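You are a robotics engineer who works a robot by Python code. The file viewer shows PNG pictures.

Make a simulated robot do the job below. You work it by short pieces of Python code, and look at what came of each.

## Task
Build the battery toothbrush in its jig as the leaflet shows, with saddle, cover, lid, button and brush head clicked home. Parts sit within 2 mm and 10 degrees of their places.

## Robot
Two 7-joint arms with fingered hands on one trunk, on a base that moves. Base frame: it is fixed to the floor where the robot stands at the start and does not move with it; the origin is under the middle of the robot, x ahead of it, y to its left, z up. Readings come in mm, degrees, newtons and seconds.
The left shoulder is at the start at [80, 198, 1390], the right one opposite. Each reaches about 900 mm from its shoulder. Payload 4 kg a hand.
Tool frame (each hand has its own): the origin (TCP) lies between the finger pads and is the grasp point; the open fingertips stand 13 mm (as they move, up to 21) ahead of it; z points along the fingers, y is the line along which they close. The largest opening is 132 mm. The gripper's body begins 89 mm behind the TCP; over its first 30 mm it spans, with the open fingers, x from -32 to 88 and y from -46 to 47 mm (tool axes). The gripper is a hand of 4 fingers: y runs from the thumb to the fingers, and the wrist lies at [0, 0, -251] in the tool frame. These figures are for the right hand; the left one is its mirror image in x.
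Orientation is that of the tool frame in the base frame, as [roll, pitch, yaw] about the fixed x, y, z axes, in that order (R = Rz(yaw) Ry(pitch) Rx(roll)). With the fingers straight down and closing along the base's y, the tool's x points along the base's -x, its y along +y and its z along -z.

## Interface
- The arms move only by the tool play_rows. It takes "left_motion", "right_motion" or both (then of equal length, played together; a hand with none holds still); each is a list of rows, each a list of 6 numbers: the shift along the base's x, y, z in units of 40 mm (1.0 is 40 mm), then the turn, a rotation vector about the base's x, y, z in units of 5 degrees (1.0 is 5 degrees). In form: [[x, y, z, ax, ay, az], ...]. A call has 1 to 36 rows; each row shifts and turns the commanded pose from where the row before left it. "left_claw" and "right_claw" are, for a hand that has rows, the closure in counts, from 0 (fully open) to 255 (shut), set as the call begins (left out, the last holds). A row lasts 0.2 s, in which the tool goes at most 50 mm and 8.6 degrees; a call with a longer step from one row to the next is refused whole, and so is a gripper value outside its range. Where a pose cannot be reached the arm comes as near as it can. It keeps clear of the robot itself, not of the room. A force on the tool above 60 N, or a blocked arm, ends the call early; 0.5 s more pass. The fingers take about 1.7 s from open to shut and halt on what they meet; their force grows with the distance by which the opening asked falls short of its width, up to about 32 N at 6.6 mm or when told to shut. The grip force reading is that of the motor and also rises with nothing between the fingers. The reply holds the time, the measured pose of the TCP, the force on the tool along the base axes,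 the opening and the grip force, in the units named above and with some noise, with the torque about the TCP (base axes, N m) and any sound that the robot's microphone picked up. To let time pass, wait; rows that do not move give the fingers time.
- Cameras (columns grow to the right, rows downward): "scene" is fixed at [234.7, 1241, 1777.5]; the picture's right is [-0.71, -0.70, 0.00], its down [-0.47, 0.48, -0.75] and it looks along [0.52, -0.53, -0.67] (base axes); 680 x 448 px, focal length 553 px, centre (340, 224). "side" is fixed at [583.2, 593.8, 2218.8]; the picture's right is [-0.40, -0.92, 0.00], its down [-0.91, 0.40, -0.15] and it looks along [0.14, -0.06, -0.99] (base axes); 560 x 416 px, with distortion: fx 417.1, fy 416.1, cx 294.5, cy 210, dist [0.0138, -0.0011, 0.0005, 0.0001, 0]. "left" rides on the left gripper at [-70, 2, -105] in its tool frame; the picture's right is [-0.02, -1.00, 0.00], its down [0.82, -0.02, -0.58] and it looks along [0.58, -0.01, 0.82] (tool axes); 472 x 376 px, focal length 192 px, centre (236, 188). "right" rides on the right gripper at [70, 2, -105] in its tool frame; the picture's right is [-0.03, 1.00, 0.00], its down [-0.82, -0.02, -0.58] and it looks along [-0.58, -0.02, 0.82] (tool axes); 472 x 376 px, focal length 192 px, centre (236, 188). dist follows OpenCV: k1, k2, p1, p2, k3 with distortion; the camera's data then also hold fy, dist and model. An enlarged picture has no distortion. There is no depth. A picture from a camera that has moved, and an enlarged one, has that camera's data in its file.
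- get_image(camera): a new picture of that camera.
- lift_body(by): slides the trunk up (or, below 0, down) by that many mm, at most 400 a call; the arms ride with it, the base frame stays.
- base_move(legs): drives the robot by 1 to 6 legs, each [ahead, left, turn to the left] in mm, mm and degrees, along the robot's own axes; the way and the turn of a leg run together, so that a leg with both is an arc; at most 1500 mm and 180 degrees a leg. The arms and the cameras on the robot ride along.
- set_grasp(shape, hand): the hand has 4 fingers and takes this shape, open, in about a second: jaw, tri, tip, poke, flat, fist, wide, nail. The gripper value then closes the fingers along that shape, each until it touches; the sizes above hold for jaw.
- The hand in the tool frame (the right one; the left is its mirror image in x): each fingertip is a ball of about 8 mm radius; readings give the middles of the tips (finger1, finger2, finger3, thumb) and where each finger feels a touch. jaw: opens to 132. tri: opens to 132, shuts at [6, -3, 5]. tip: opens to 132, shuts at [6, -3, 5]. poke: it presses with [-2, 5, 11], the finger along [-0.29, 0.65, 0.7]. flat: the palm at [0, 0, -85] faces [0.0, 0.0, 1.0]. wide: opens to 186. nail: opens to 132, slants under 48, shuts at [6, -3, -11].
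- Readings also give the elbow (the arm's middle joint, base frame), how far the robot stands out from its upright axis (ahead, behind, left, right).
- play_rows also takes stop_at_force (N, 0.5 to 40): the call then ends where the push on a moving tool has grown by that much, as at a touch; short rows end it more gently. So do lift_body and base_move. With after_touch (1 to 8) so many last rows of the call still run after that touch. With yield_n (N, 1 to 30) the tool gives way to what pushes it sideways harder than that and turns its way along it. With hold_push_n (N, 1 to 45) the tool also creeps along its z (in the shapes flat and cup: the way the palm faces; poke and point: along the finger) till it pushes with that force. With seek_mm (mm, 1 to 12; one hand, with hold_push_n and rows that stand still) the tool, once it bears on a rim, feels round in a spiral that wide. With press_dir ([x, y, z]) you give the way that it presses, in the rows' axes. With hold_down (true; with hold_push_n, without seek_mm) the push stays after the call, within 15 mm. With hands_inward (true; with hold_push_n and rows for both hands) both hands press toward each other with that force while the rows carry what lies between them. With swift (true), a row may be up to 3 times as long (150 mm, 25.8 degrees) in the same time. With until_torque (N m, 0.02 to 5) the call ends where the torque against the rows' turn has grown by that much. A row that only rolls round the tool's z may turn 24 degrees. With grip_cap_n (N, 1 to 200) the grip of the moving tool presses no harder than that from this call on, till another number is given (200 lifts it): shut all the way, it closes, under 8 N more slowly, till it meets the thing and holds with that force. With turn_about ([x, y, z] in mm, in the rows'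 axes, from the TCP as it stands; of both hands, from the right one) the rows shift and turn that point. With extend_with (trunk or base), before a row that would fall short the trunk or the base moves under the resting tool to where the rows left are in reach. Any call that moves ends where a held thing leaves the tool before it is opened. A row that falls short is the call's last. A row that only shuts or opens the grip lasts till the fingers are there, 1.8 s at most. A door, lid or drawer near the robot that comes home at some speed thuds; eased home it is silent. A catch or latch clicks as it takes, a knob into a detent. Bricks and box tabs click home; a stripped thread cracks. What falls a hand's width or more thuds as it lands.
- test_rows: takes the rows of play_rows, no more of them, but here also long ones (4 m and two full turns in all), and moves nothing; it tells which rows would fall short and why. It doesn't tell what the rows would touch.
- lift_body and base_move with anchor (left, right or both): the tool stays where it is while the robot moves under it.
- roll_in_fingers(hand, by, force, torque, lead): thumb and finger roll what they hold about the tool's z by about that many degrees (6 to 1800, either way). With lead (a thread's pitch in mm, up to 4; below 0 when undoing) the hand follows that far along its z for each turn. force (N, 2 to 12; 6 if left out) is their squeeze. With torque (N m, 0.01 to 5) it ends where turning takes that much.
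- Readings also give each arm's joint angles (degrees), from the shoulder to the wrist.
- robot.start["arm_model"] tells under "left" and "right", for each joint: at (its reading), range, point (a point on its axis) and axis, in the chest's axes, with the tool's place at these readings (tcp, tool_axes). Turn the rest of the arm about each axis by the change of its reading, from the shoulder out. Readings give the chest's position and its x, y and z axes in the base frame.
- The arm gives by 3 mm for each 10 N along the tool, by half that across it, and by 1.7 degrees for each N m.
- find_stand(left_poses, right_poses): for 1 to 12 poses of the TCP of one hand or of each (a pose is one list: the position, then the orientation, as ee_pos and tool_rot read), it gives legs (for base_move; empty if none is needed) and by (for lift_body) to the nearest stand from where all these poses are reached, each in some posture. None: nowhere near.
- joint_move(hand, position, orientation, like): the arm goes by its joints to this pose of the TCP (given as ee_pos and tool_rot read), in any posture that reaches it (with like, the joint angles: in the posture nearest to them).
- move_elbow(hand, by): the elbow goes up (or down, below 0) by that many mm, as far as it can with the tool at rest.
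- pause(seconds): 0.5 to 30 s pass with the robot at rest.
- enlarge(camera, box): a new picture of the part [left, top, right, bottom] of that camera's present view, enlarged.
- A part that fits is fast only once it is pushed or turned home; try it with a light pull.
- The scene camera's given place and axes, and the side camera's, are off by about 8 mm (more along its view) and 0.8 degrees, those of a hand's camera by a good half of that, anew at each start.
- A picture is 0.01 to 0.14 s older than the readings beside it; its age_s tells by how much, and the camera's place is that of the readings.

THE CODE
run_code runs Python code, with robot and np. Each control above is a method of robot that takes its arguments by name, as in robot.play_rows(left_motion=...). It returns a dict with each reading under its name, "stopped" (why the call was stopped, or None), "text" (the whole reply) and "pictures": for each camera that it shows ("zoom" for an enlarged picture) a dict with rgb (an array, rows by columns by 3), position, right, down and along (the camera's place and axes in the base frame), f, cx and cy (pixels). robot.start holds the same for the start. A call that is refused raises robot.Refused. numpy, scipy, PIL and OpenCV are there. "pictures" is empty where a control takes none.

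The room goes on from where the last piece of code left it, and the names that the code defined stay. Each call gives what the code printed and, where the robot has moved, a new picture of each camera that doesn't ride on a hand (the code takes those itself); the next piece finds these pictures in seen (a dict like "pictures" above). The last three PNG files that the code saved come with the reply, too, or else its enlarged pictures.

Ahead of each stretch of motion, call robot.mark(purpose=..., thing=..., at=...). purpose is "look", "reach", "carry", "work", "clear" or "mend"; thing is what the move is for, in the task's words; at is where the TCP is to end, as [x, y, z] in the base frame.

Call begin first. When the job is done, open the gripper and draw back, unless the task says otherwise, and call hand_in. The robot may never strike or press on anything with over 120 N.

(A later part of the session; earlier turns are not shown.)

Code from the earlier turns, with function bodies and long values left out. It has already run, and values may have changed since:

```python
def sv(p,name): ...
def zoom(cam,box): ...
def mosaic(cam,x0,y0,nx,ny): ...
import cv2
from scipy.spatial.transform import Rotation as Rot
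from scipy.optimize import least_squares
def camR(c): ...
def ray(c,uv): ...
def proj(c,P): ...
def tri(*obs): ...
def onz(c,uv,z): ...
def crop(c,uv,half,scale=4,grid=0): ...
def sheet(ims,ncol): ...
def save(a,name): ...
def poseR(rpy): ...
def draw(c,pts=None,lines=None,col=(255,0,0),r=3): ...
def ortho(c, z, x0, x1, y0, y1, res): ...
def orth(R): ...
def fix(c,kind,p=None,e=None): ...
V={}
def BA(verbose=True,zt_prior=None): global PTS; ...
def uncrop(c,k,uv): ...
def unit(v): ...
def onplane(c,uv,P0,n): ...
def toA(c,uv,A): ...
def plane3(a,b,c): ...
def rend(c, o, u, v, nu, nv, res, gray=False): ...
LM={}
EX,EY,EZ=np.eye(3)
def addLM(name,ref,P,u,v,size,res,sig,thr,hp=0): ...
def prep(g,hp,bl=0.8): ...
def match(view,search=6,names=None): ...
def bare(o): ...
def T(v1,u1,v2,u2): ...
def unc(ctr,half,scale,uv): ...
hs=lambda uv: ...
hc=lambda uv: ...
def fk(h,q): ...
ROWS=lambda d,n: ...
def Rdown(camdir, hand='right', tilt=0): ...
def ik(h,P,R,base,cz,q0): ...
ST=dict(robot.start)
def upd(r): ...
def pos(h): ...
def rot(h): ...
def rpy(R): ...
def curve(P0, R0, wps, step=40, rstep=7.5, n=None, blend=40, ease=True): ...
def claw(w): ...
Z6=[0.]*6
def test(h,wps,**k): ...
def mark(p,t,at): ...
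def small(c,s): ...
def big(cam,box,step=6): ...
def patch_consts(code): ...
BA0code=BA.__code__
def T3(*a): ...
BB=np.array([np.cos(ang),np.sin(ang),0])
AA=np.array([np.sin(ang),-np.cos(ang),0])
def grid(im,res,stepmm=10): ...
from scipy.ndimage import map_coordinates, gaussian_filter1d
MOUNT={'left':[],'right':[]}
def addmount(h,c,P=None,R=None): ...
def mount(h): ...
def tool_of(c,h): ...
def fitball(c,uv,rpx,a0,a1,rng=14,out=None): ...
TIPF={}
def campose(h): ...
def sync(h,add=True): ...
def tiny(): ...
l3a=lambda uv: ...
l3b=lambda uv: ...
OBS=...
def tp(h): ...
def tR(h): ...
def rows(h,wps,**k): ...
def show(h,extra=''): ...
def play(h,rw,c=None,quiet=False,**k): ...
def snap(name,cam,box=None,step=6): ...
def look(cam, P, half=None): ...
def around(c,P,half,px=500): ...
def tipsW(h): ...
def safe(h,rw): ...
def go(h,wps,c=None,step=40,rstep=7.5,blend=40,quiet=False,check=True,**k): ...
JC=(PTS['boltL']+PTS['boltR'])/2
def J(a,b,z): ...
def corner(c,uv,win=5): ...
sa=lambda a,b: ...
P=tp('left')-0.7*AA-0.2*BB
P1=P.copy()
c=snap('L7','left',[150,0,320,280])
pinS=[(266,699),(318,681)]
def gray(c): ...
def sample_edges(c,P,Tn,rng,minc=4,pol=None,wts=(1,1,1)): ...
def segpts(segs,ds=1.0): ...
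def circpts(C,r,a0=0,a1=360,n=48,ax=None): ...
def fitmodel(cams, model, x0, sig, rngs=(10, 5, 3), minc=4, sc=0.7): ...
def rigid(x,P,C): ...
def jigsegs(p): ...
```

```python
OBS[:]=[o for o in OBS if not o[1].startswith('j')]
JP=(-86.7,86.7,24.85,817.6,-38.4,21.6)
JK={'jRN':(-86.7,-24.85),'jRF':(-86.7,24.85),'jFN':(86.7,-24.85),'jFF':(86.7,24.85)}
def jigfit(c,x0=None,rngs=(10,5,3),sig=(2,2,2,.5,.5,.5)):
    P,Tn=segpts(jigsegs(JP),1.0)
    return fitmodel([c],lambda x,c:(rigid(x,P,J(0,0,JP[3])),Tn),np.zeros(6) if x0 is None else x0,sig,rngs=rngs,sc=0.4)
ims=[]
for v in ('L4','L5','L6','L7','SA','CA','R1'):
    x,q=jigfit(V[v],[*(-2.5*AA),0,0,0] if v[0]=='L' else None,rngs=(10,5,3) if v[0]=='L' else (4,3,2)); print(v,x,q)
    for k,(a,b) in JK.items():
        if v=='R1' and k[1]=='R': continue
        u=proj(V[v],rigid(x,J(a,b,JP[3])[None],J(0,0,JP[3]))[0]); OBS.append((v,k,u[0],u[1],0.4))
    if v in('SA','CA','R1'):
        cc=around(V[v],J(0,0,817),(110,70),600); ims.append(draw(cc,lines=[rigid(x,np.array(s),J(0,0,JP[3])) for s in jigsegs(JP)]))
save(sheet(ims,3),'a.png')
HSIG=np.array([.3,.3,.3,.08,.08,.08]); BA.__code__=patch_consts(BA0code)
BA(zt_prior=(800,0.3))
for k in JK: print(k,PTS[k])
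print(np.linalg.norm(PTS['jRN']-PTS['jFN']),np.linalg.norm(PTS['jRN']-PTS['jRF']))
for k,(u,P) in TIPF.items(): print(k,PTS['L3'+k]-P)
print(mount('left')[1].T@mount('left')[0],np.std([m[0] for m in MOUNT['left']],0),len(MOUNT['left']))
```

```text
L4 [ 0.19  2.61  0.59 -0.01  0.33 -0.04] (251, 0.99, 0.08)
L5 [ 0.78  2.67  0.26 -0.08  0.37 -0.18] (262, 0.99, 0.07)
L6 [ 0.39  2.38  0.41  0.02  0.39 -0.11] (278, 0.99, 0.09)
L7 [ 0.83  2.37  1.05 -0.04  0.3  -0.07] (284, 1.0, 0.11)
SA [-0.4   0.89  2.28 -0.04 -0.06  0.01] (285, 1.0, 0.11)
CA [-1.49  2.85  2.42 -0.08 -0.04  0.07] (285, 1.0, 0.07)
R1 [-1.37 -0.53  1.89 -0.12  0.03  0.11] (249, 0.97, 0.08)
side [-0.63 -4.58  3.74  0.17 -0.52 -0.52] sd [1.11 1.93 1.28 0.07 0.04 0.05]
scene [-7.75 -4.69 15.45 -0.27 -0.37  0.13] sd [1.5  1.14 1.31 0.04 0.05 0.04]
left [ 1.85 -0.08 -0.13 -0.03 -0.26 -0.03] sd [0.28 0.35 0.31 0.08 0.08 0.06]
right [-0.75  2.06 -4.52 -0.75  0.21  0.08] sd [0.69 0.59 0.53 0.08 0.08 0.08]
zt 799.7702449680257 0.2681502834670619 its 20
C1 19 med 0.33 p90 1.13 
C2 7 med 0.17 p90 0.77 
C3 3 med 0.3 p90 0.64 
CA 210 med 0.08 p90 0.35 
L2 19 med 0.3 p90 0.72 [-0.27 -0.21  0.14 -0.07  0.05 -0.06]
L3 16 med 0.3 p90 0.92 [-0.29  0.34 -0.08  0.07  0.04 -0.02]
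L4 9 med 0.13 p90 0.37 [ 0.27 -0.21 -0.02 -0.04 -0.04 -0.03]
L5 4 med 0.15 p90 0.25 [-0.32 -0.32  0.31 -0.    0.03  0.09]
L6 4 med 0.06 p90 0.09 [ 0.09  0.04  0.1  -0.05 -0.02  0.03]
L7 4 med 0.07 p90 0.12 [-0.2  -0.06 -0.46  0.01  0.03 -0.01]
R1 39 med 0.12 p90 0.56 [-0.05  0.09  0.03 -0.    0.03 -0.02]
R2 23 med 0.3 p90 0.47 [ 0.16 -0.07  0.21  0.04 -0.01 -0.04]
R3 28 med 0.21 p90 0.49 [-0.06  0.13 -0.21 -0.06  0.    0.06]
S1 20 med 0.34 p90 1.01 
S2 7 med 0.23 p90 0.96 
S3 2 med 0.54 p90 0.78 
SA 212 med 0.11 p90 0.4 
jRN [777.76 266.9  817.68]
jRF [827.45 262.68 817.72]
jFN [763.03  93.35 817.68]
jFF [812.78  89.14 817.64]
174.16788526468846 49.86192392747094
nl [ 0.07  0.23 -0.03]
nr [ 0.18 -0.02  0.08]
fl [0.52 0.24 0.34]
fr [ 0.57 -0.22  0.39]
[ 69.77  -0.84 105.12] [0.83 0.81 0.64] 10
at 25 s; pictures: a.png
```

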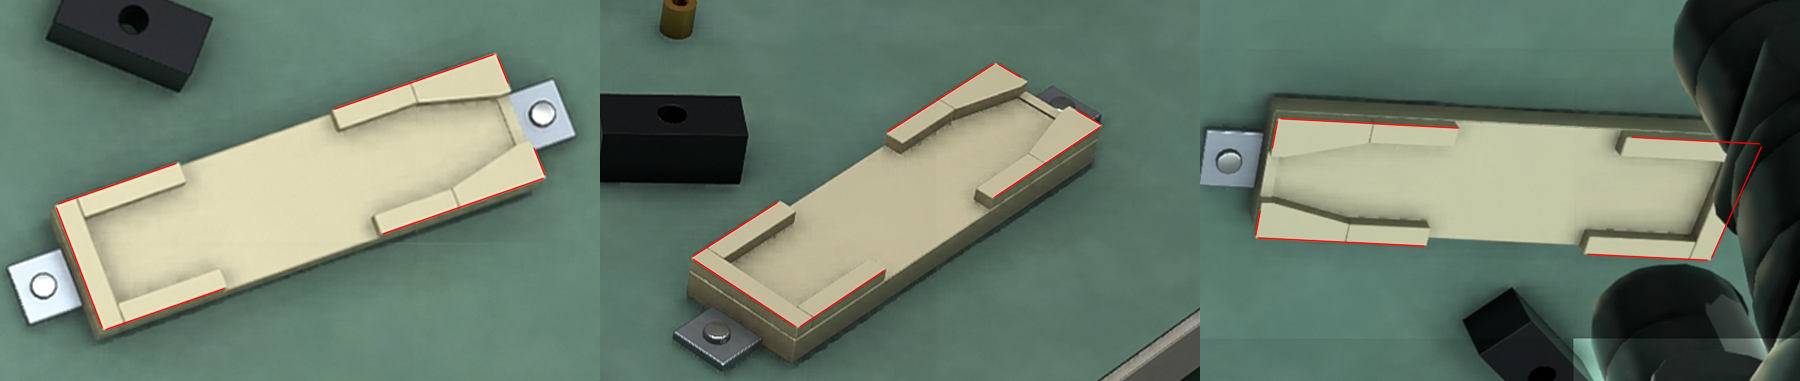

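```python
cs_=[PTS[k] for k in JK]; JC=np.mean(cs_,0); AA=unit((PTS['jFN']+PTS['jFF']-PTS['jRN']-PTS['jRF'])*[1,1,0]); BB=np.cross(EZ,AA)
JP=(-87.08,87.08,24.93,float(JC[2]),-38.4,21.6); BENCH=np.degrees(np.arctan2(BB[1],BB[0])); print(JC,AA,BB,BENCH)
def toJ(P): P=np.asarray(P,float); return np.stack([(P-JC)@AA,(P-JC)@BB,P[...,2]],-1)
Rm={h:mount(h)[1] for h in MOUNT}
FIXM={'left':(Rm['left']@np.array([69.5,-1.2,105.05]),Rm['left']),'right':(Rm['right']@np.array([-69.3,-1.6,105.1]),Rm['right'])}
def mount(h): return FIXM[h]
def loc(c,verbose=False):
    # refine a hand camera's pose against the jig; also gives the tool pose
    h=c['kind']; P,Tn=segpts(jigsegs(JP),1.0); C=np.array(c['position'])
    x,q=fitmodel([c],lambda x,c:(rigid(x,P,C),Tn),np.zeros(6),(.3,.3,.3,.07,.07,.07),rngs=(9,4,3),sc=0.4)
    Rx=Rot.from_rotvec(np.radians(x[3:])).as_matrix()
    inv=lambda Q: Rx.T@(Q-C-x[:3])+C
    d=dict(c); d['position']=inv(C); d['right'],d['down'],d['along']=camR(c)@Rx
    p,R=tool_of(c,h); d['tp']=inv(p); d['tR']=Rx.T@R
    if verbose: print('loc',x,q)
    return d
L7=loc(V['L7'],True); cs=look('scene',J(20,0,820),40)
def circfit(cams,C,r,sig=(1,1,1,.3),rngs=(8,4,2),a0=0,a1=360,minc=2):
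    return fitmodel(cams,lambda x,c:circpts(x[:3],x[3],a0,a1),[*C,r],sig,rngs=rngs,minc=minc)
hz=812.2
for nme,a,z,r in (('boss1',16.3,hz+5.6,1.4),('boss2',28.7,hz+8.5,1.4)):
    print(nme,proj(L7,J(a,0,z)))
ims=[grid(rend(c,J(22,0,z),AA,BB,701,351,0.04),0.04,2) for z in (hz+5.6,hz+8.5) for c in (L7,cs)]
save(sheet(ims,2),'a.png')
PIN=[T('S1',unc(pinS[i],28,7,s),'C1',unc([(486,832),(541,796)][i],28,7,c_))[0] for i,(s,c_) in enumerate([((195,172),(601-392,38)),((984-784,172),(1384-1176,42))])]; print(PIN)
sync('left',False)
mark('reach','pin 1',PIN[1]+[0,0,2.5])
P=tp('left')
go('left',[(P+[0,0,45],None),((822,400,880),Rdown(135,'left'))],step=40)
r=upd(robot.set_grasp(shape='tip',hand='left')); sync('left'); print(ST['left_fingertips'],ST['left_width'])
```

```text
[795.26 178.02 817.68] [-0.08 -1.   -0.  ] [ 1.   -0.08  0.  ] -4.8417629102923865
loc [ 0.06 -0.06  0.08  0.03  0.02 -0.  ] (285, 0.99, 0.12)
boss1 [ 490.   1219.34]
boss2 [ 488.86 1306.03]
[array([828.74, 454.22, 817.28]), array([826.02, 422.35, 817.22])]
NOT IN REACH: left hand would fall short: row 6, 7, 8, 9, 10 (row 6: the arm would meet the robot's body; short by 15.0 mm and 3.0 degrees; another posture of the arm reaches the last pose; with extend_with the robot looks for a place from which the rows are in reach)
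Traceback (most recent call last):
  File "code32", line 30, in <module>
    go('left',[(P+[0,0,45],None),((822,400,880),Rdown(135,'left'))],step=40)
    ~~^^^^^^^^^^^^^^^^^^^^^^^^^^^^^^^^^^^^^^^^^^^^^^^^^^^^^^^^^^^^^^^^^^^^^^
  File "code25", line 9, in go
    if check and not safe(h,rw): raise RuntimeError('out of reach')
                                 ^^^^^^^^^^^^^^^^^^^^^^^^^^^^^^^^^^
RuntimeError: out of reach
at 25 s; pictures: scene, side, a.png
```

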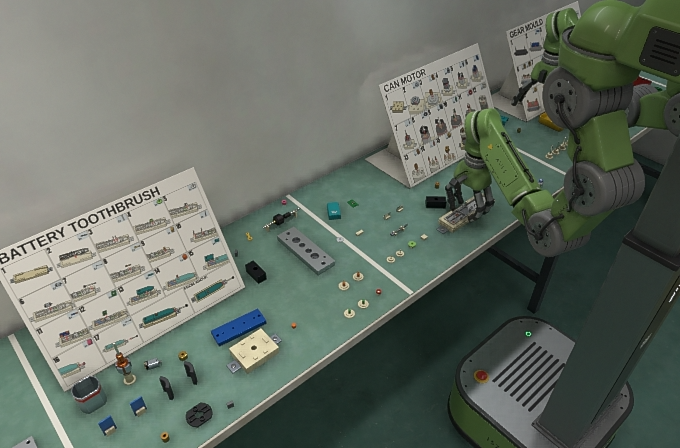

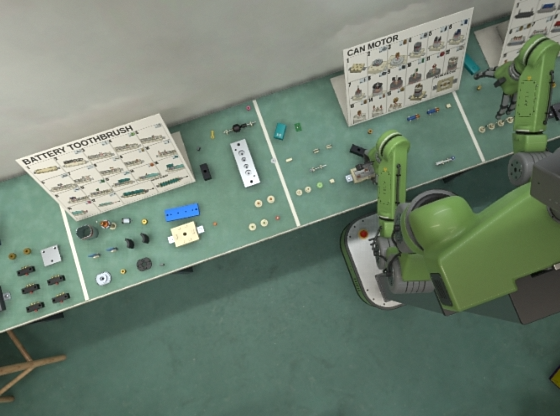

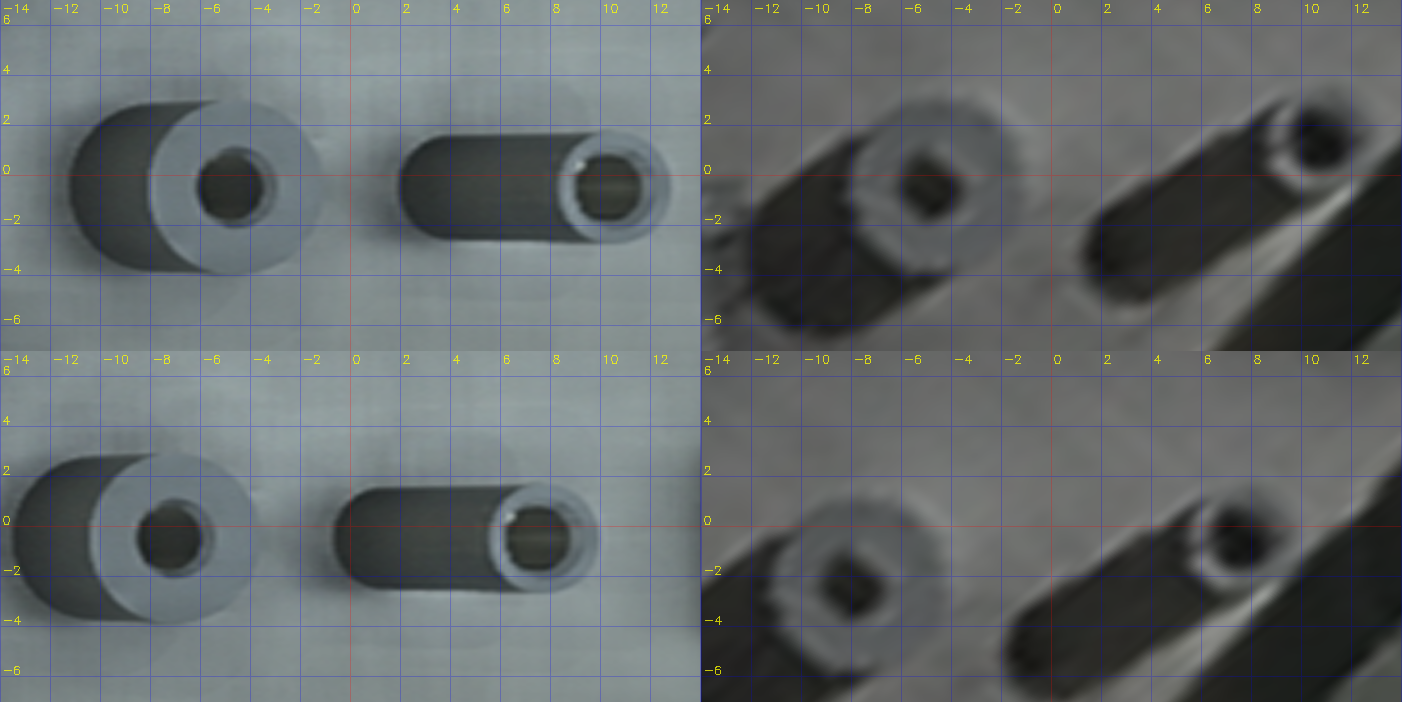

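```python
BOSS=[J(17.45,-0.47,817.8),J(29.65,-0.45,820.7)]
ql=np.array(ST['left_joint angles'])
for base,cz in [((465,95,-4.9),1290),((465,95,-4.9),1350),((405,100,-4.9),1290),((405,100,-4.9),1330)]:
    print(base,cz)
    for nme,P,cd in [('pinup',(822,400,880),135),('pin',(826,454,820),85),('gg',(821,380,870),85),('jig',(793,160,830),135),('wg',(967,489,805),85),('pcb',(1044,361,805),175)]:
        q,e,zz=ik('left',P,Rdown(cd,'left'),base,cz,ql); print('  ',nme,q.round(0),round(e,1),fk('left',q)[2][2].round(0))
tiny()
```

```text
(465, 95, -4.9) 1290
   pinup [  29.  -42.   67.   90.   68. -157.  -91.] 0.0 [ -21.  143. -125.]
   pin [  38.  -19.   33.  100.   64. -152. -154.] 0.0 [  33.  163. -158.]
   gg [  25.  -38.   58.   98.   72. -162. -133.] 0.0 [ -16.  153. -133.]
   jig [ -24.  -42.   57.   95.   55. -142.  -51.] 0.0 [ -27.  242. -124.]
   wg [  32.    9.   24.   73.   51. -135. -161.] 0.0 [ 100.  211. -165.]
   pcb [  14.   14.   28.   59.   45. -127.  -59.] 0.0 [ 117.  206. -162.]
(465, 95, -4.9) 1350
   pinup [  29.  -31.   45.   98.   58. -146. -100.] 0.0 [   0.  154. -143.]
   pin [  38.  -18.   27.   95.   48. -132. -170.] 0.0 [  35.  164. -159.]
   gg [  25.  -27.   34.  105.   60. -147. -146.] 0.0 [   8.  164. -149.]
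   jig [ -24.  -35.   41.   97.   46. -129.  -60.] 0.0 [ -12.  235. -137.]
   wg [  32.   16.    7.   75.   42. -121. -170.] 0.0 [ 117.  221. -161.]
   pcb [  14.   18.   20.   55.   37. -113.  -67.] 0.0 [ 126.  208. -159.]
(405, 100, -4.9) 1290
   pinup [  24.  -29.   65.   79.   68. -157.  -86.] 0.0 [   3.  163. -147.]
   pin [  32.  -10.   32.   91.   61. -149. -150.] 0.0 [  52.  181. -165.]
   gg [  21.  -25.   56.   87.   72. -162. -128.] 0.0 [  10.  171. -151.]
   jig [ -19.  -30.   55.   85.   56. -143.  -55.] 0.0 [  -3.  224. -145.]
   wg [  28.   22.   18.   61.   45. -127. -163.] 0.0 [ 133.  226. -155.]
   pcb [  12.   32.   16.   47.   39. -117.  -63.] 0.0 [ 165.  215. -141.]
(405, 100, -4.9) 1330
   pinup [  24.  -23.   50.   86.   62. -150.  -92.] 0.0 [  17.  170. -154.]
   pin [  32.   -9.   28.   88.   51. -136. -161.] 0.0 [  54.  182. -165.]
   gg [  21.  -18.   38.   95.   65. -153. -136.] 0.0 [  28.  178. -159.]
   jig [ -19.  -26.   44.   87.   50. -135.  -61.] 0.0 [   9.  220. -151.]
   wg [  28.   23.   15.   57.   39. -116. -169.] 0.0 [ 136.  228. -154.]
   pcb [  12.   35.   10.   42.   34. -107.  -68.] 0.0 [ 172.  217. -136.]
at 25 s; pictures: z.png
```

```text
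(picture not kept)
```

```python
def base(legs,**k):
    r=upd(robot.base_move(legs=legs,**k)); sync('left',False); sync('right',False); print('base',ST['robot x, y, heading'],r['stopped'],'L',tp('left'),'R',tp('right')); return r
def shape(h,s):
    r=upd(robot.set_grasp(shape=s,hand=h)); sync(h,False); print(s,ST[h+'_fingertips'],ST[h+'_width'],r['stopped'])
P=tp('left')
go('left',[(P+[0,0,45],None),((882,405,880),Rdown(135,'left'))],step=40)
base([[-60,0,0]])
shape('left','tip')
c=snap('L8','left'); print(match('L8',5,names=[k for k in LM if k.startswith(('can','t'))]))
c=draw(c,np.array(PIN),r=6); c=draw(c,tipsW('left'),col=(255,255,0),r=8)
save(small(c,0.45),'a.png'); save(around(look('scene',tp('left'),100),tp('left'),110,700),'b.png')
```

```text
l t 27.4 P [880.84 404.26 878.88] rpy [179.77  -0.11 -45.35] F [-0.4, 0.0, 0.4] T [-0.04, -0.03, 0.0] w 46.5 g 0.0 stop: None 
base [402.7, 96.6, -4.5] None L [819.55 410.16 879.83] R [ 783.18 -237.19  934.07]
tip [[-18.0, 72.9, 5.7], [18.0, 72.6, 5.9], [17.5, -73.5, 6.7], [-18.4, -73.8, 5.7]] 123.4 None
5
at 30 s; pictures: scene, side, a.png, b.png
```

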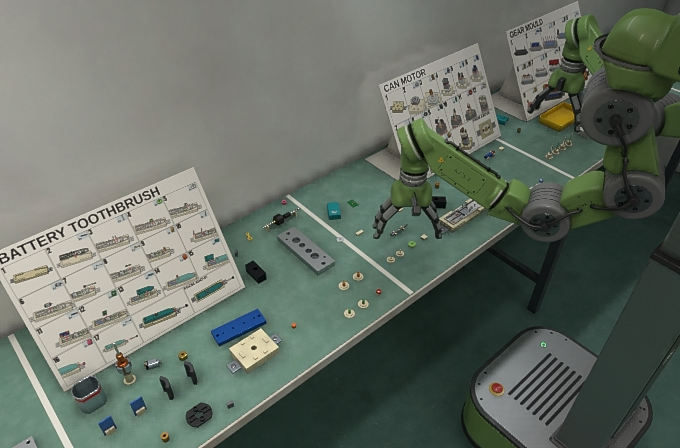

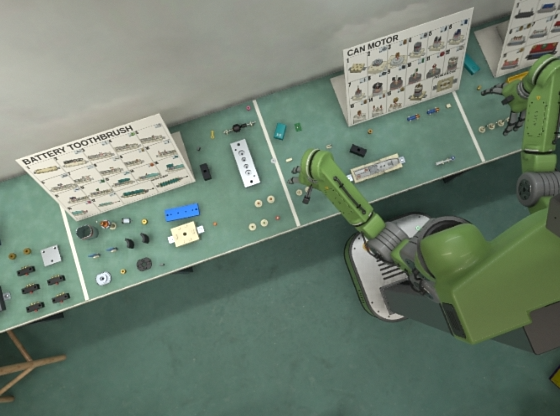

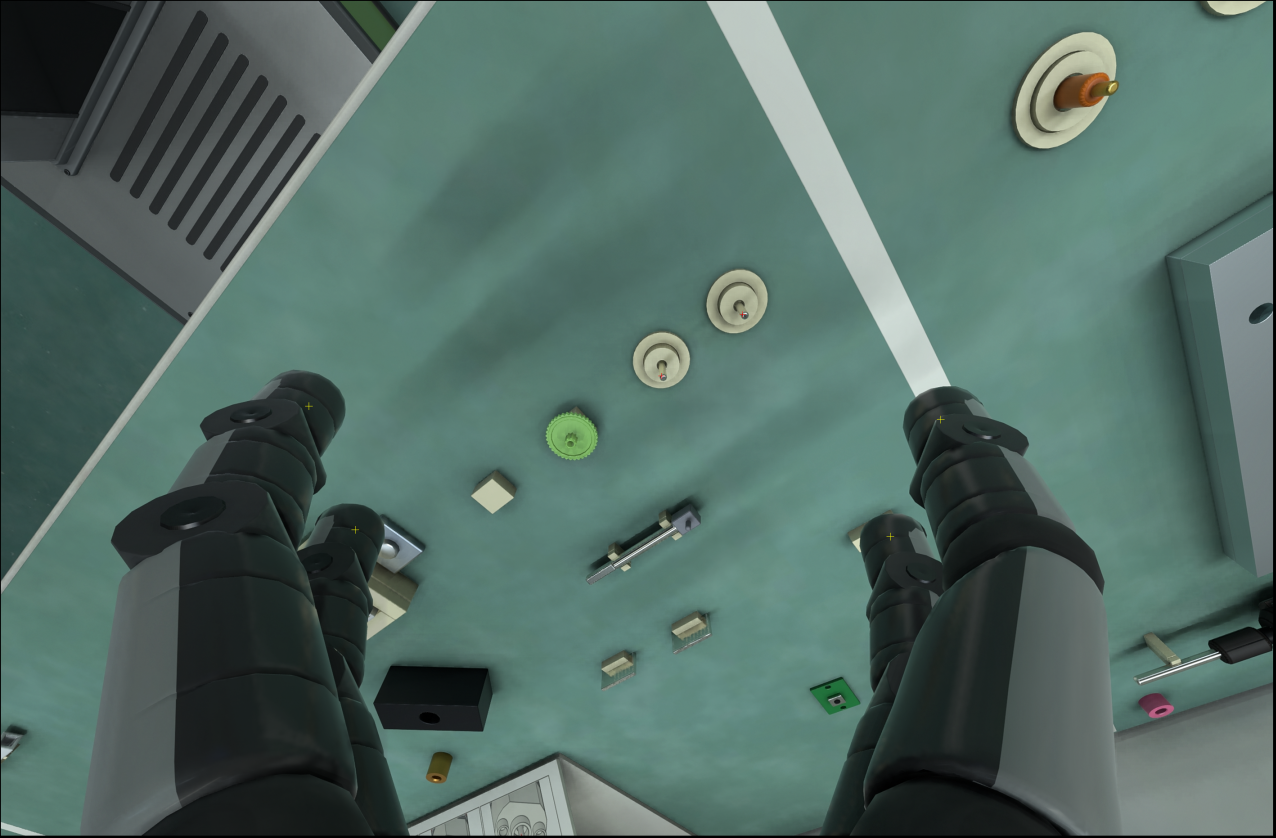

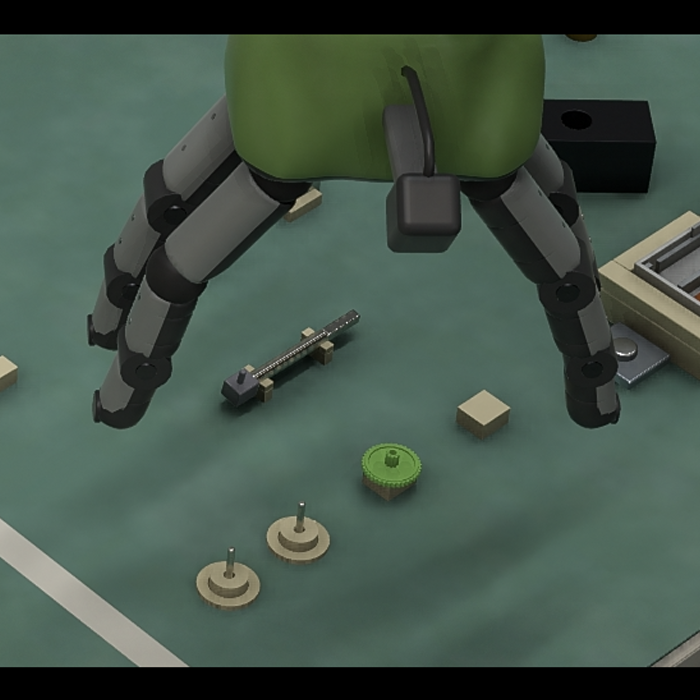

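```python
Rp=Rdown(135,'left'); OFFTIP=np.array([-6,-3,5.])
Pp=PIN[1]+[0,0,18]-Rp@OFFTIP
go('left',[(Pp,Rp)],c=claw(16),step=12)
print(ST['left_fingertips'])
c=snap('L9','left',[80,40,400,310])
c=draw(c,np.array(PIN),r=6); c=draw(c,tipsW('left'),col=(255,255,0),r=8)
save(small(c,0.55),'a.png'); save(around(look('scene',tp('left'),100),tp('left'),90,700),'b.png')
```

```text
l t 31.5 P [827.22 416.2  839.91] rpy [-179.79   -0.13  -44.89] F [-0.4, -0.7, -0.1] T [0.01, 0.01, 0.03] w 65.8 g 0.0 stop: None 
[[-17.8, 34.9, 5.6], [18.1, 34.9, 4.6], [17.9, -35.3, 4.4], [-18.1, -44.0, 5.2]]
at 32 s; pictures: scene, side, a.png, b.png
```

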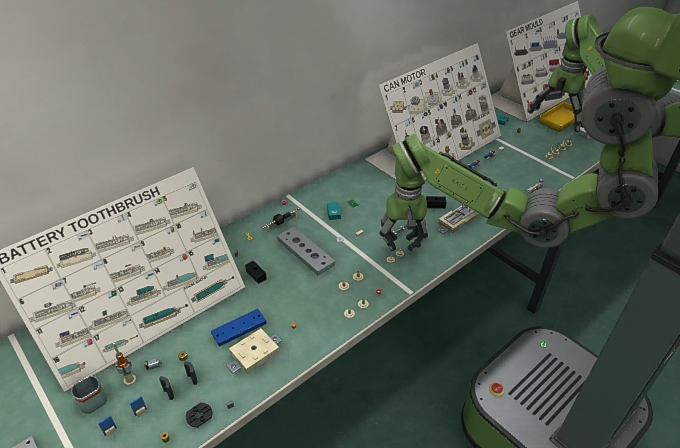

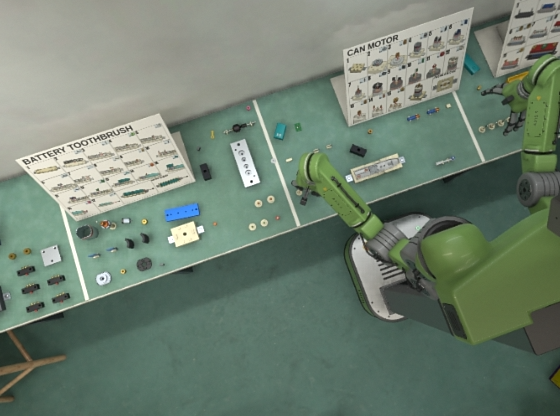

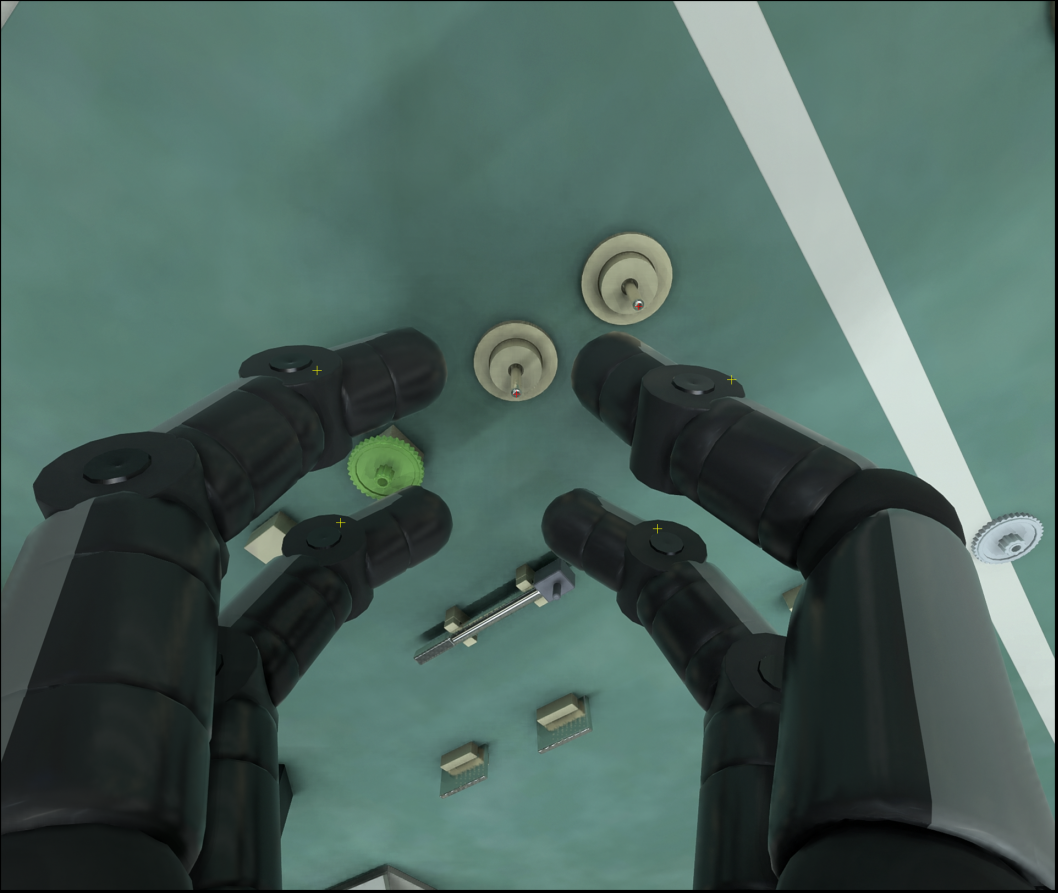

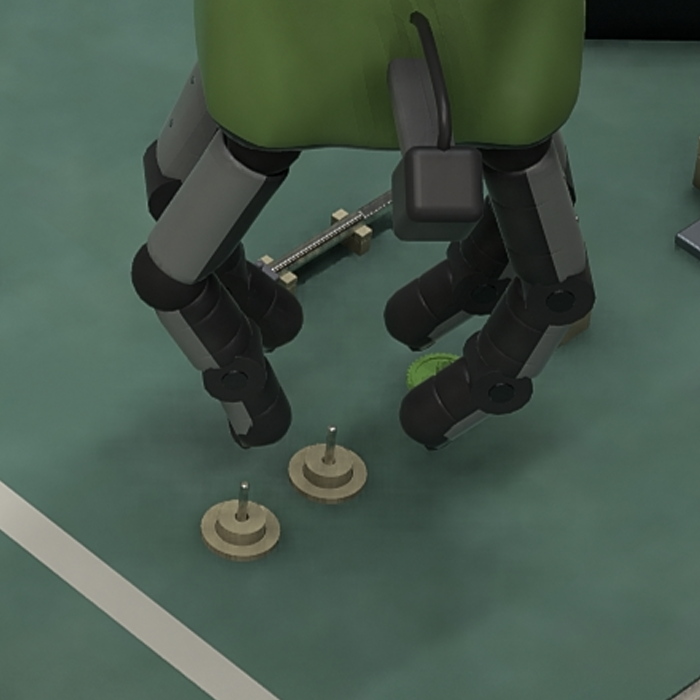

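```python
r=upd(robot.pause(seconds=0.5)); sync('left'); show('left'); print(ST['left_fingertips'])
c=snap('L9','left',[80,40,400,310])
c=draw(c,np.array(PIN),r=6); c=draw(c,tipsW('left'),col=(255,255,0),r=8)
save(around(c,tp('left'),(50,35),900),'a.png')
```

```text
l t 32.6 P [827.21 416.2  839.91] rpy [-179.8    -0.13  -44.89] F [-0.3, 0.6, -0.3] T [0.0, 0.0, -0.01] w 14.7 g 0.1 stop: None 
   > left_mean force: [0.12, 0.31, 0.0]
[[-17.9, 7.5, 1.6], [17.6, 6.3, 1.9], [18.0, -7.3, 2.1], [-17.9, -12.1, 2.3]]
at 33 s; pictures: scene, side, a.png
```

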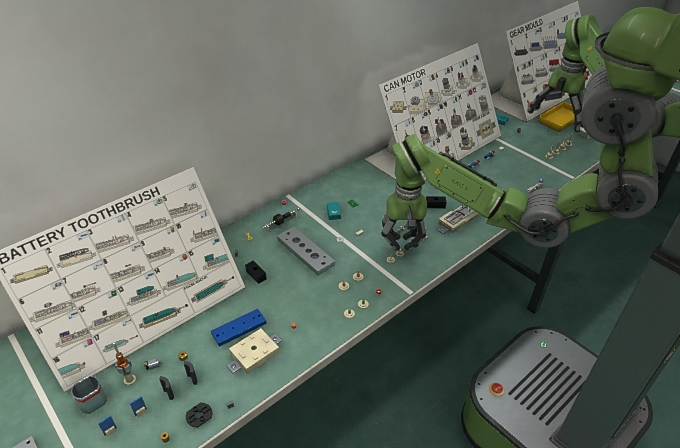

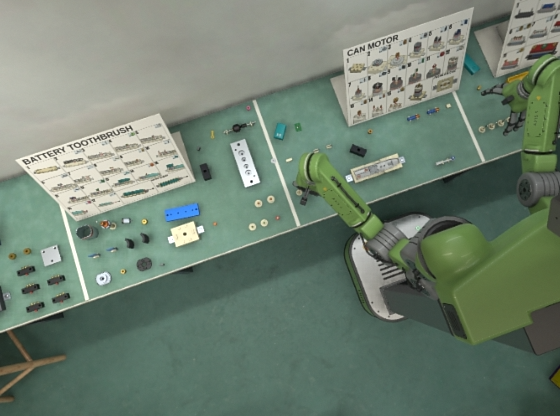

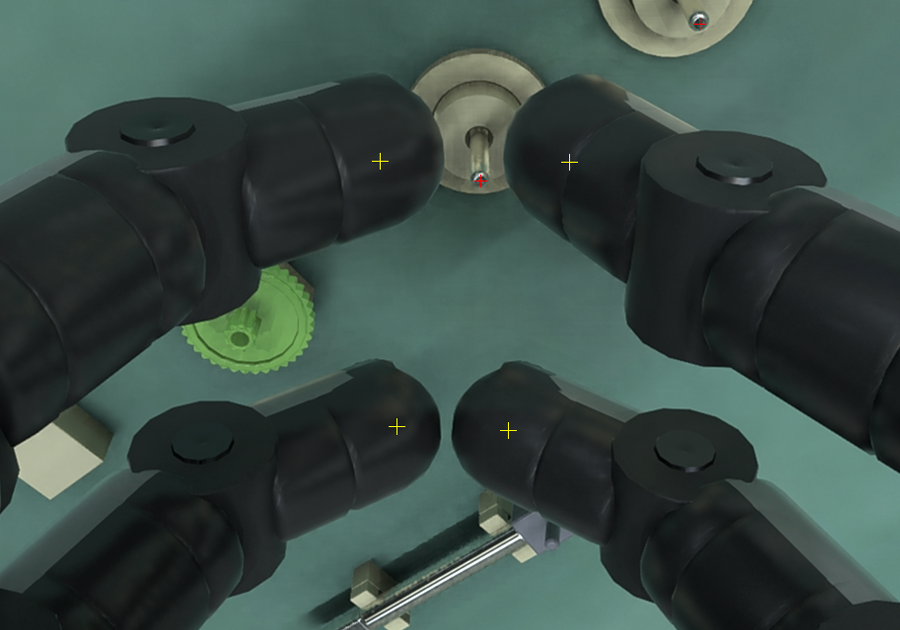

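```python
def balls(c,h,which=(0,3,1,2),dy=2.0,out=None):
    p,R=tool_of(c,h); res={}
    sx=-1 if h=='left' else 1
    for k in which:
        t=np.array(ST[h+'_fingertips'][k],float); x=17.9*np.sign(t[0]); t[1]+=dy*np.sign(t[1])
        P=p+R@t; u=proj(c,P); d=np.linalg.norm(P-c['position']); rpx=8/d*c['f']*1.02
        leftside=proj(c,p+R@(t+[0,np.sign(t[1]),0]))[0]<u[0]
        a0,a1=(-70,95) if leftside else (85,250)
        for rng in (22,8):
            u,sa,e=fitball(c,u,rpx,a0,a1,rng=rng,out=out if rng==8 else None)
        Q=onplane(c,u,p+R@np.array([x,0,0]),R[:,0]); res[k]=R.T@(Q-p)
        print(k,'ball',res[k],'r',round(sa*np.linalg.norm(Q-c['position']),2),'e',round(e,2),'reading',ST[h+'_fingertips'][k])
    return res
c=V['L9']; out=c['rgb'].copy(); balls(c,'left',out=out)
save(sheet([around(dict(c,rgb=out),tp('left'),(50,35),700),around(look('scene',tp('left'),60),tp('left'),(55,39),700)],2),'a.png')
```

```text
0 ball [-17.9    8.9    3.31] r 7.9 e 0.56 reading [-17.9, 7.5, 1.6]
3 ball [-17.9  -13.35   3.88] r 8.0 e 0.5 reading [-17.9, -12.1, 2.3]
1 ball [17.9   8.62  1.64] r 7.7 e 0.4 reading [17.6, 6.3, 1.9]
2 ball [17.9  -8.73  2.17] r 8.23 e 1.14 reading [18.0, -7.3, 2.1]
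at 33 s; pictures: a.png
```

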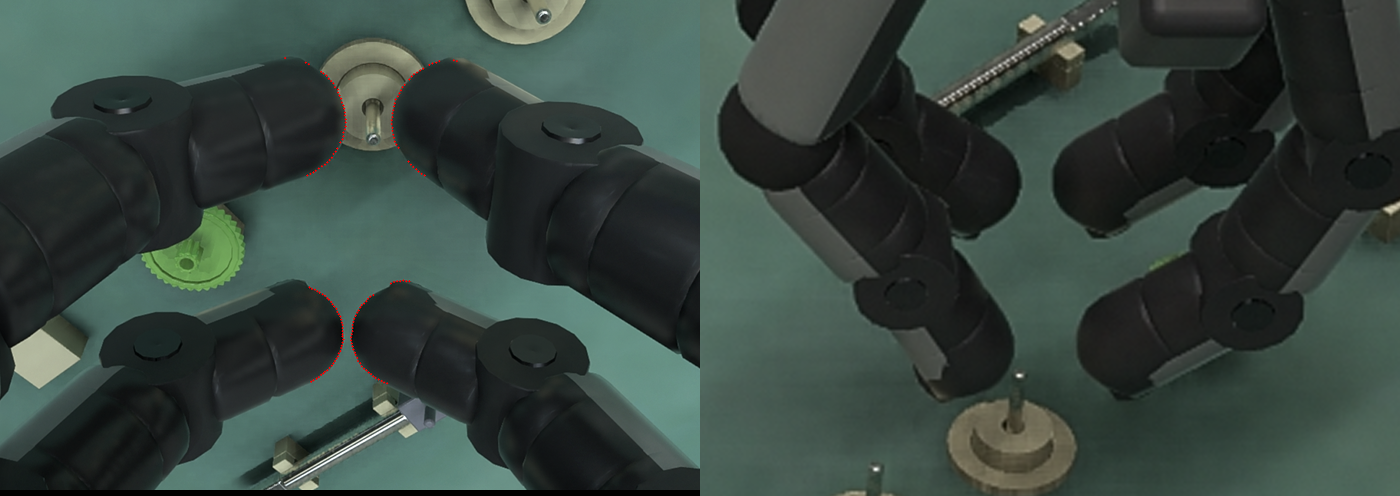

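```python
def Rt(camdir,tilt,h='left'):
    return Rdown(camdir,h)@Rot.from_euler('y',tilt if h=='left' else -tilt,degrees=True).as_matrix()
def gop(h,off,wps,settle=0,c=None,step=40,rstep=7.5,blend=40,quiet=False,check=True,**k):
    # move so that the tool point 'off' follows the waypoints
    R=tR(h); w=[]
    for P,Rn in wps:
        R=R if Rn is None else Rn; w.append((np.array(P,float)-R@off,R))
    rw=rows(h,w,step=step,rstep=rstep,blend=blend)+[Z6]*settle
    if check and not safe(h,rw): raise RuntimeError('out of reach')
    for i in range(0,len(rw),36):
        r=play(h,rw[i:i+36],c,True,**k)
        if r['stopped']: break
    if not quiet: show(h,'pt %s'%(tp(h)+tR(h)@off))
    return r
PP=np.array([-18.3,-1.4,2.5]); Rp=Rt(135,15)
gop('left',PP,[(PIN[1]+[0,0,6],Rp)],step=10,rstep=4,settle=1)
c=look('left',PIN[1],22); Q=tp('left')+tR('left')@PP
top=onz(c,proj(c,PIN[1]),817.2)
cs=look('scene',PIN[1])
save(sheet([draw(around(c,PIN[1],20,600),[PIN[1],PIN[1]-[0,0,11.3],Q],r=6),draw(around(cs,PIN[1]+[0,0,8],32,600),[PIN[1],Q],r=6)],2),'a.png')
```

```text
l t 34.3 P [837.47 408.67 830.34] rpy [179.66 -14.71 -45.12] F [-0.9, -1.4, 0.3] T [-0.03, 0.01, 0.01] w 17.3 g 0.1 stop: None pt [826.41 421.74 823.27]
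at 34 s; pictures: scene, side, a.png
```

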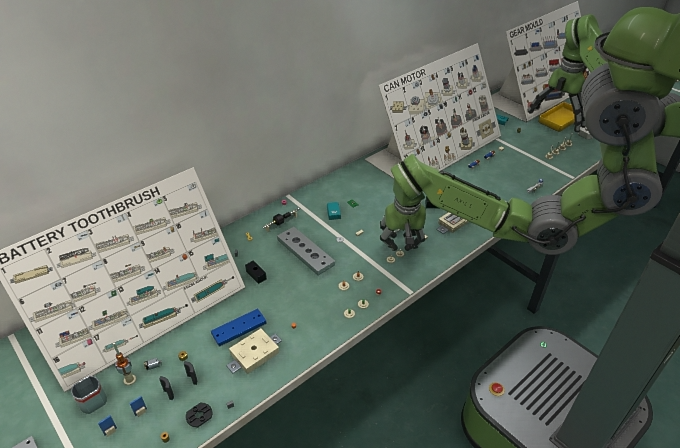

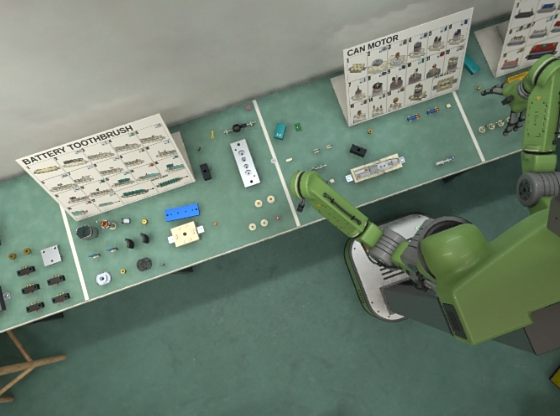

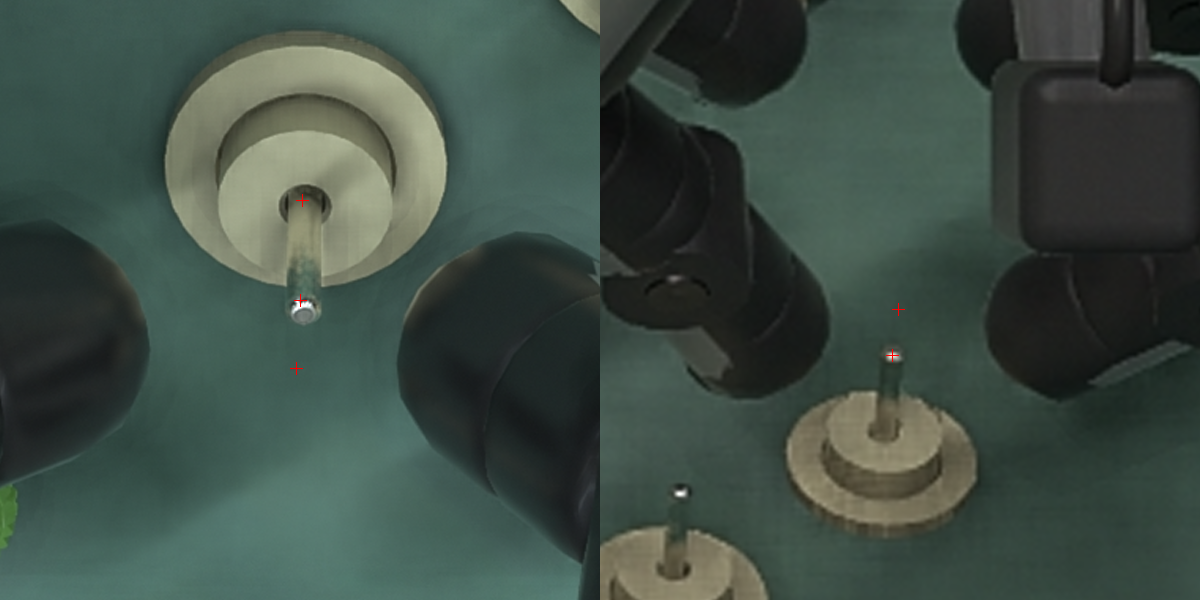

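```python
print(ST['left_fingertips'])
c=look('left',tp('left'),40); b=balls(c,'left',which=(0,3),dy=0)
c=look('left',PIN[1],22); ca=around(c,PIN[1],20,600)
hole=onz(ca,(305,206),806.0); print('hole',hole,PIN[1])
top=onplane(ca,(303,315),hole,unit(tR('left')[:,0]*[1,1,0])); print('top',top)
PP=np.array([-18.2,(b[0][1]+b[3][1])/2,(b[0][2]+b[3][2])/2-0.6]); print(PP)
G=np.array([hole[0],hole[1],815.2])
gop('left',PP,[(G,None)],step=5,check=False,c=claw(12))
play('left',[Z6],c=255,grip_cap_n=6)
print(ST['left_fingertips'])
c=look('left',G,22); cs=look('scene',G)
save(sheet([draw(around(c,G,20,600),[top,hole],r=6),draw(around(cs,G+[0,0,8],32,600),[top],r=6)],2),'a.png')
```

```text
[[-17.9, 16.0, 4.9], [18.2, 16.1, 5.7], [17.7, -16.1, 4.6], [-18.1, -15.9, 4.7]]
0 ball [-17.9   16.36   6.12] r 7.8 e 0.86 reading [-17.9, 16.0, 4.9]
3 ball [-17.9  -16.42   5.06] r 8.19 e 1.05 reading [-18.1, -15.9, 4.7]
hole [826.52 422.17 806.  ] [826.02 422.35 817.22]
top [826.52 422.17 818.13]
[-18.2   -0.03   4.99]
l t 35.2 P [836.95 411.07 824.86] rpy [179.71 -14.66 -44.97] F [-1.1, -0.7, 0.0] T [-0.04, 0.0, 0.01] w 9.6 g 0.1 stop: None pt [825.39 422.62 815.42]
l t 36.3 P [836.83 410.75 824.85] rpy [179.7  -14.66 -44.97] F [-0.4, -0.1, 0.2] T [0.0, 0.0, 0.02] w 0.0 g 6.1 stop: None 
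   > left_mean force: [0.1, -0.07, 0.16]
   > left_touch: [[-18.8, 1.7, 5.9], -, -, [-19.0, -0.6, 4.6]]
[[-17.5, 8.2, 5.6], [17.7, 5.3, 5.7], [18.4, -7.1, 5.1], [-18.5, -6.2, 5.4]]
at 36 s; pictures: scene, side, a.png
```

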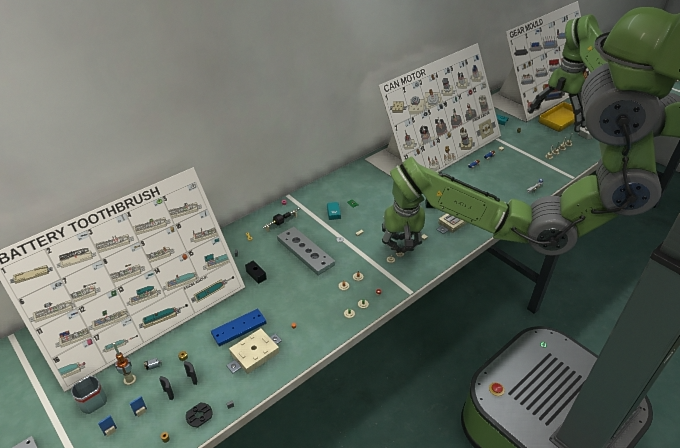

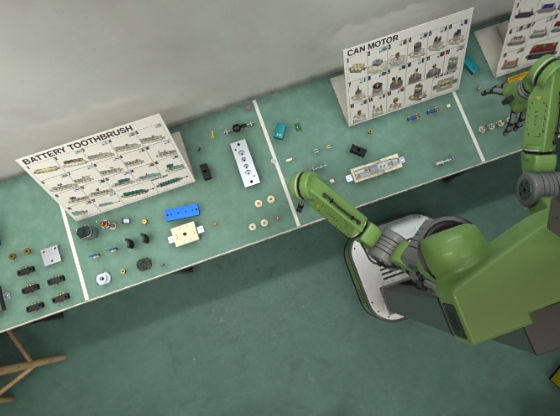

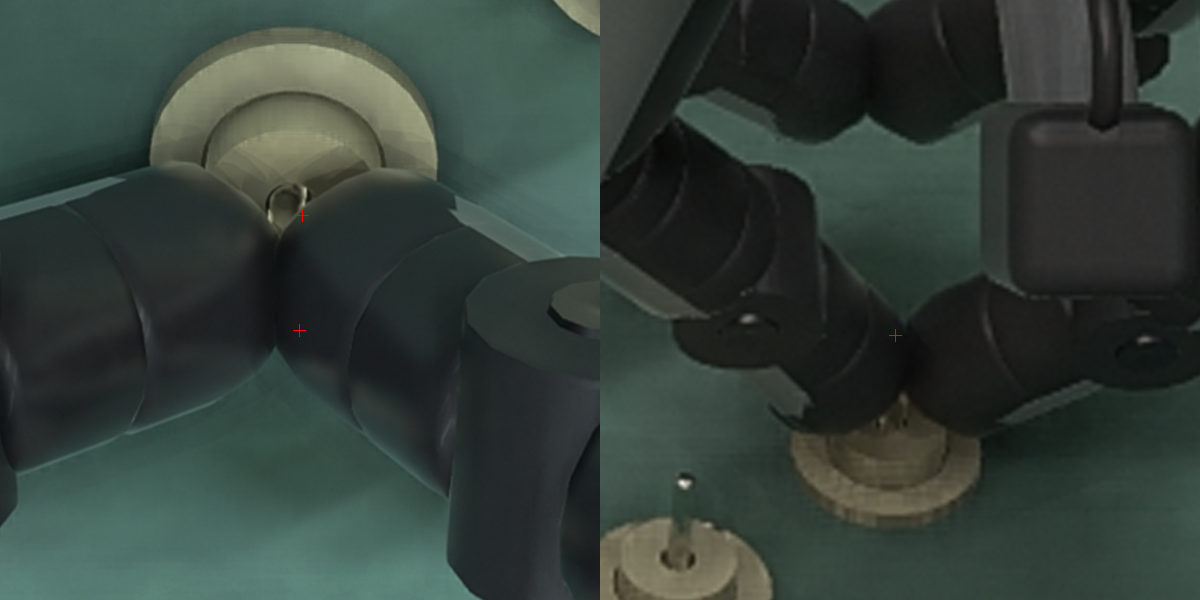

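```python
PG=dict(tp=tp('left'),tR=tR('left'))
mark('carry','pin 1',BOSS[0]+[0,0,18])
go('left',[(tp('left')+[0,0,30],None)],step=10,check=False)
Q=tp('left')+tR('left')@PP
c=look('left',Q-[0,0,6],18); cs=look('scene',Q)
ca=around(c,Q-[0,0,6],14,600); cb=around(cs,Q-[0,0,10],28,600)
save(sheet([draw(ca,[Q,Q-[0,0,13.3]],r=6),draw(cb,[Q,Q-[0,0,13.3]],r=6)],2),'a.png')
```

```text
l t 37.7 P [837.6  410.87 854.91] rpy [179.58 -14.63 -45.02] F [-0.9, -0.1, 0.2] T [0.01, 0.01, 0.02] w 0.0 g 5.7 stop: None 
   > left_touch: [[-19.2, 1.9, 4.6], -, -, [-19.3, -0.3, 5.3]]
at 38 s; pictures: scene, side, a.png
```

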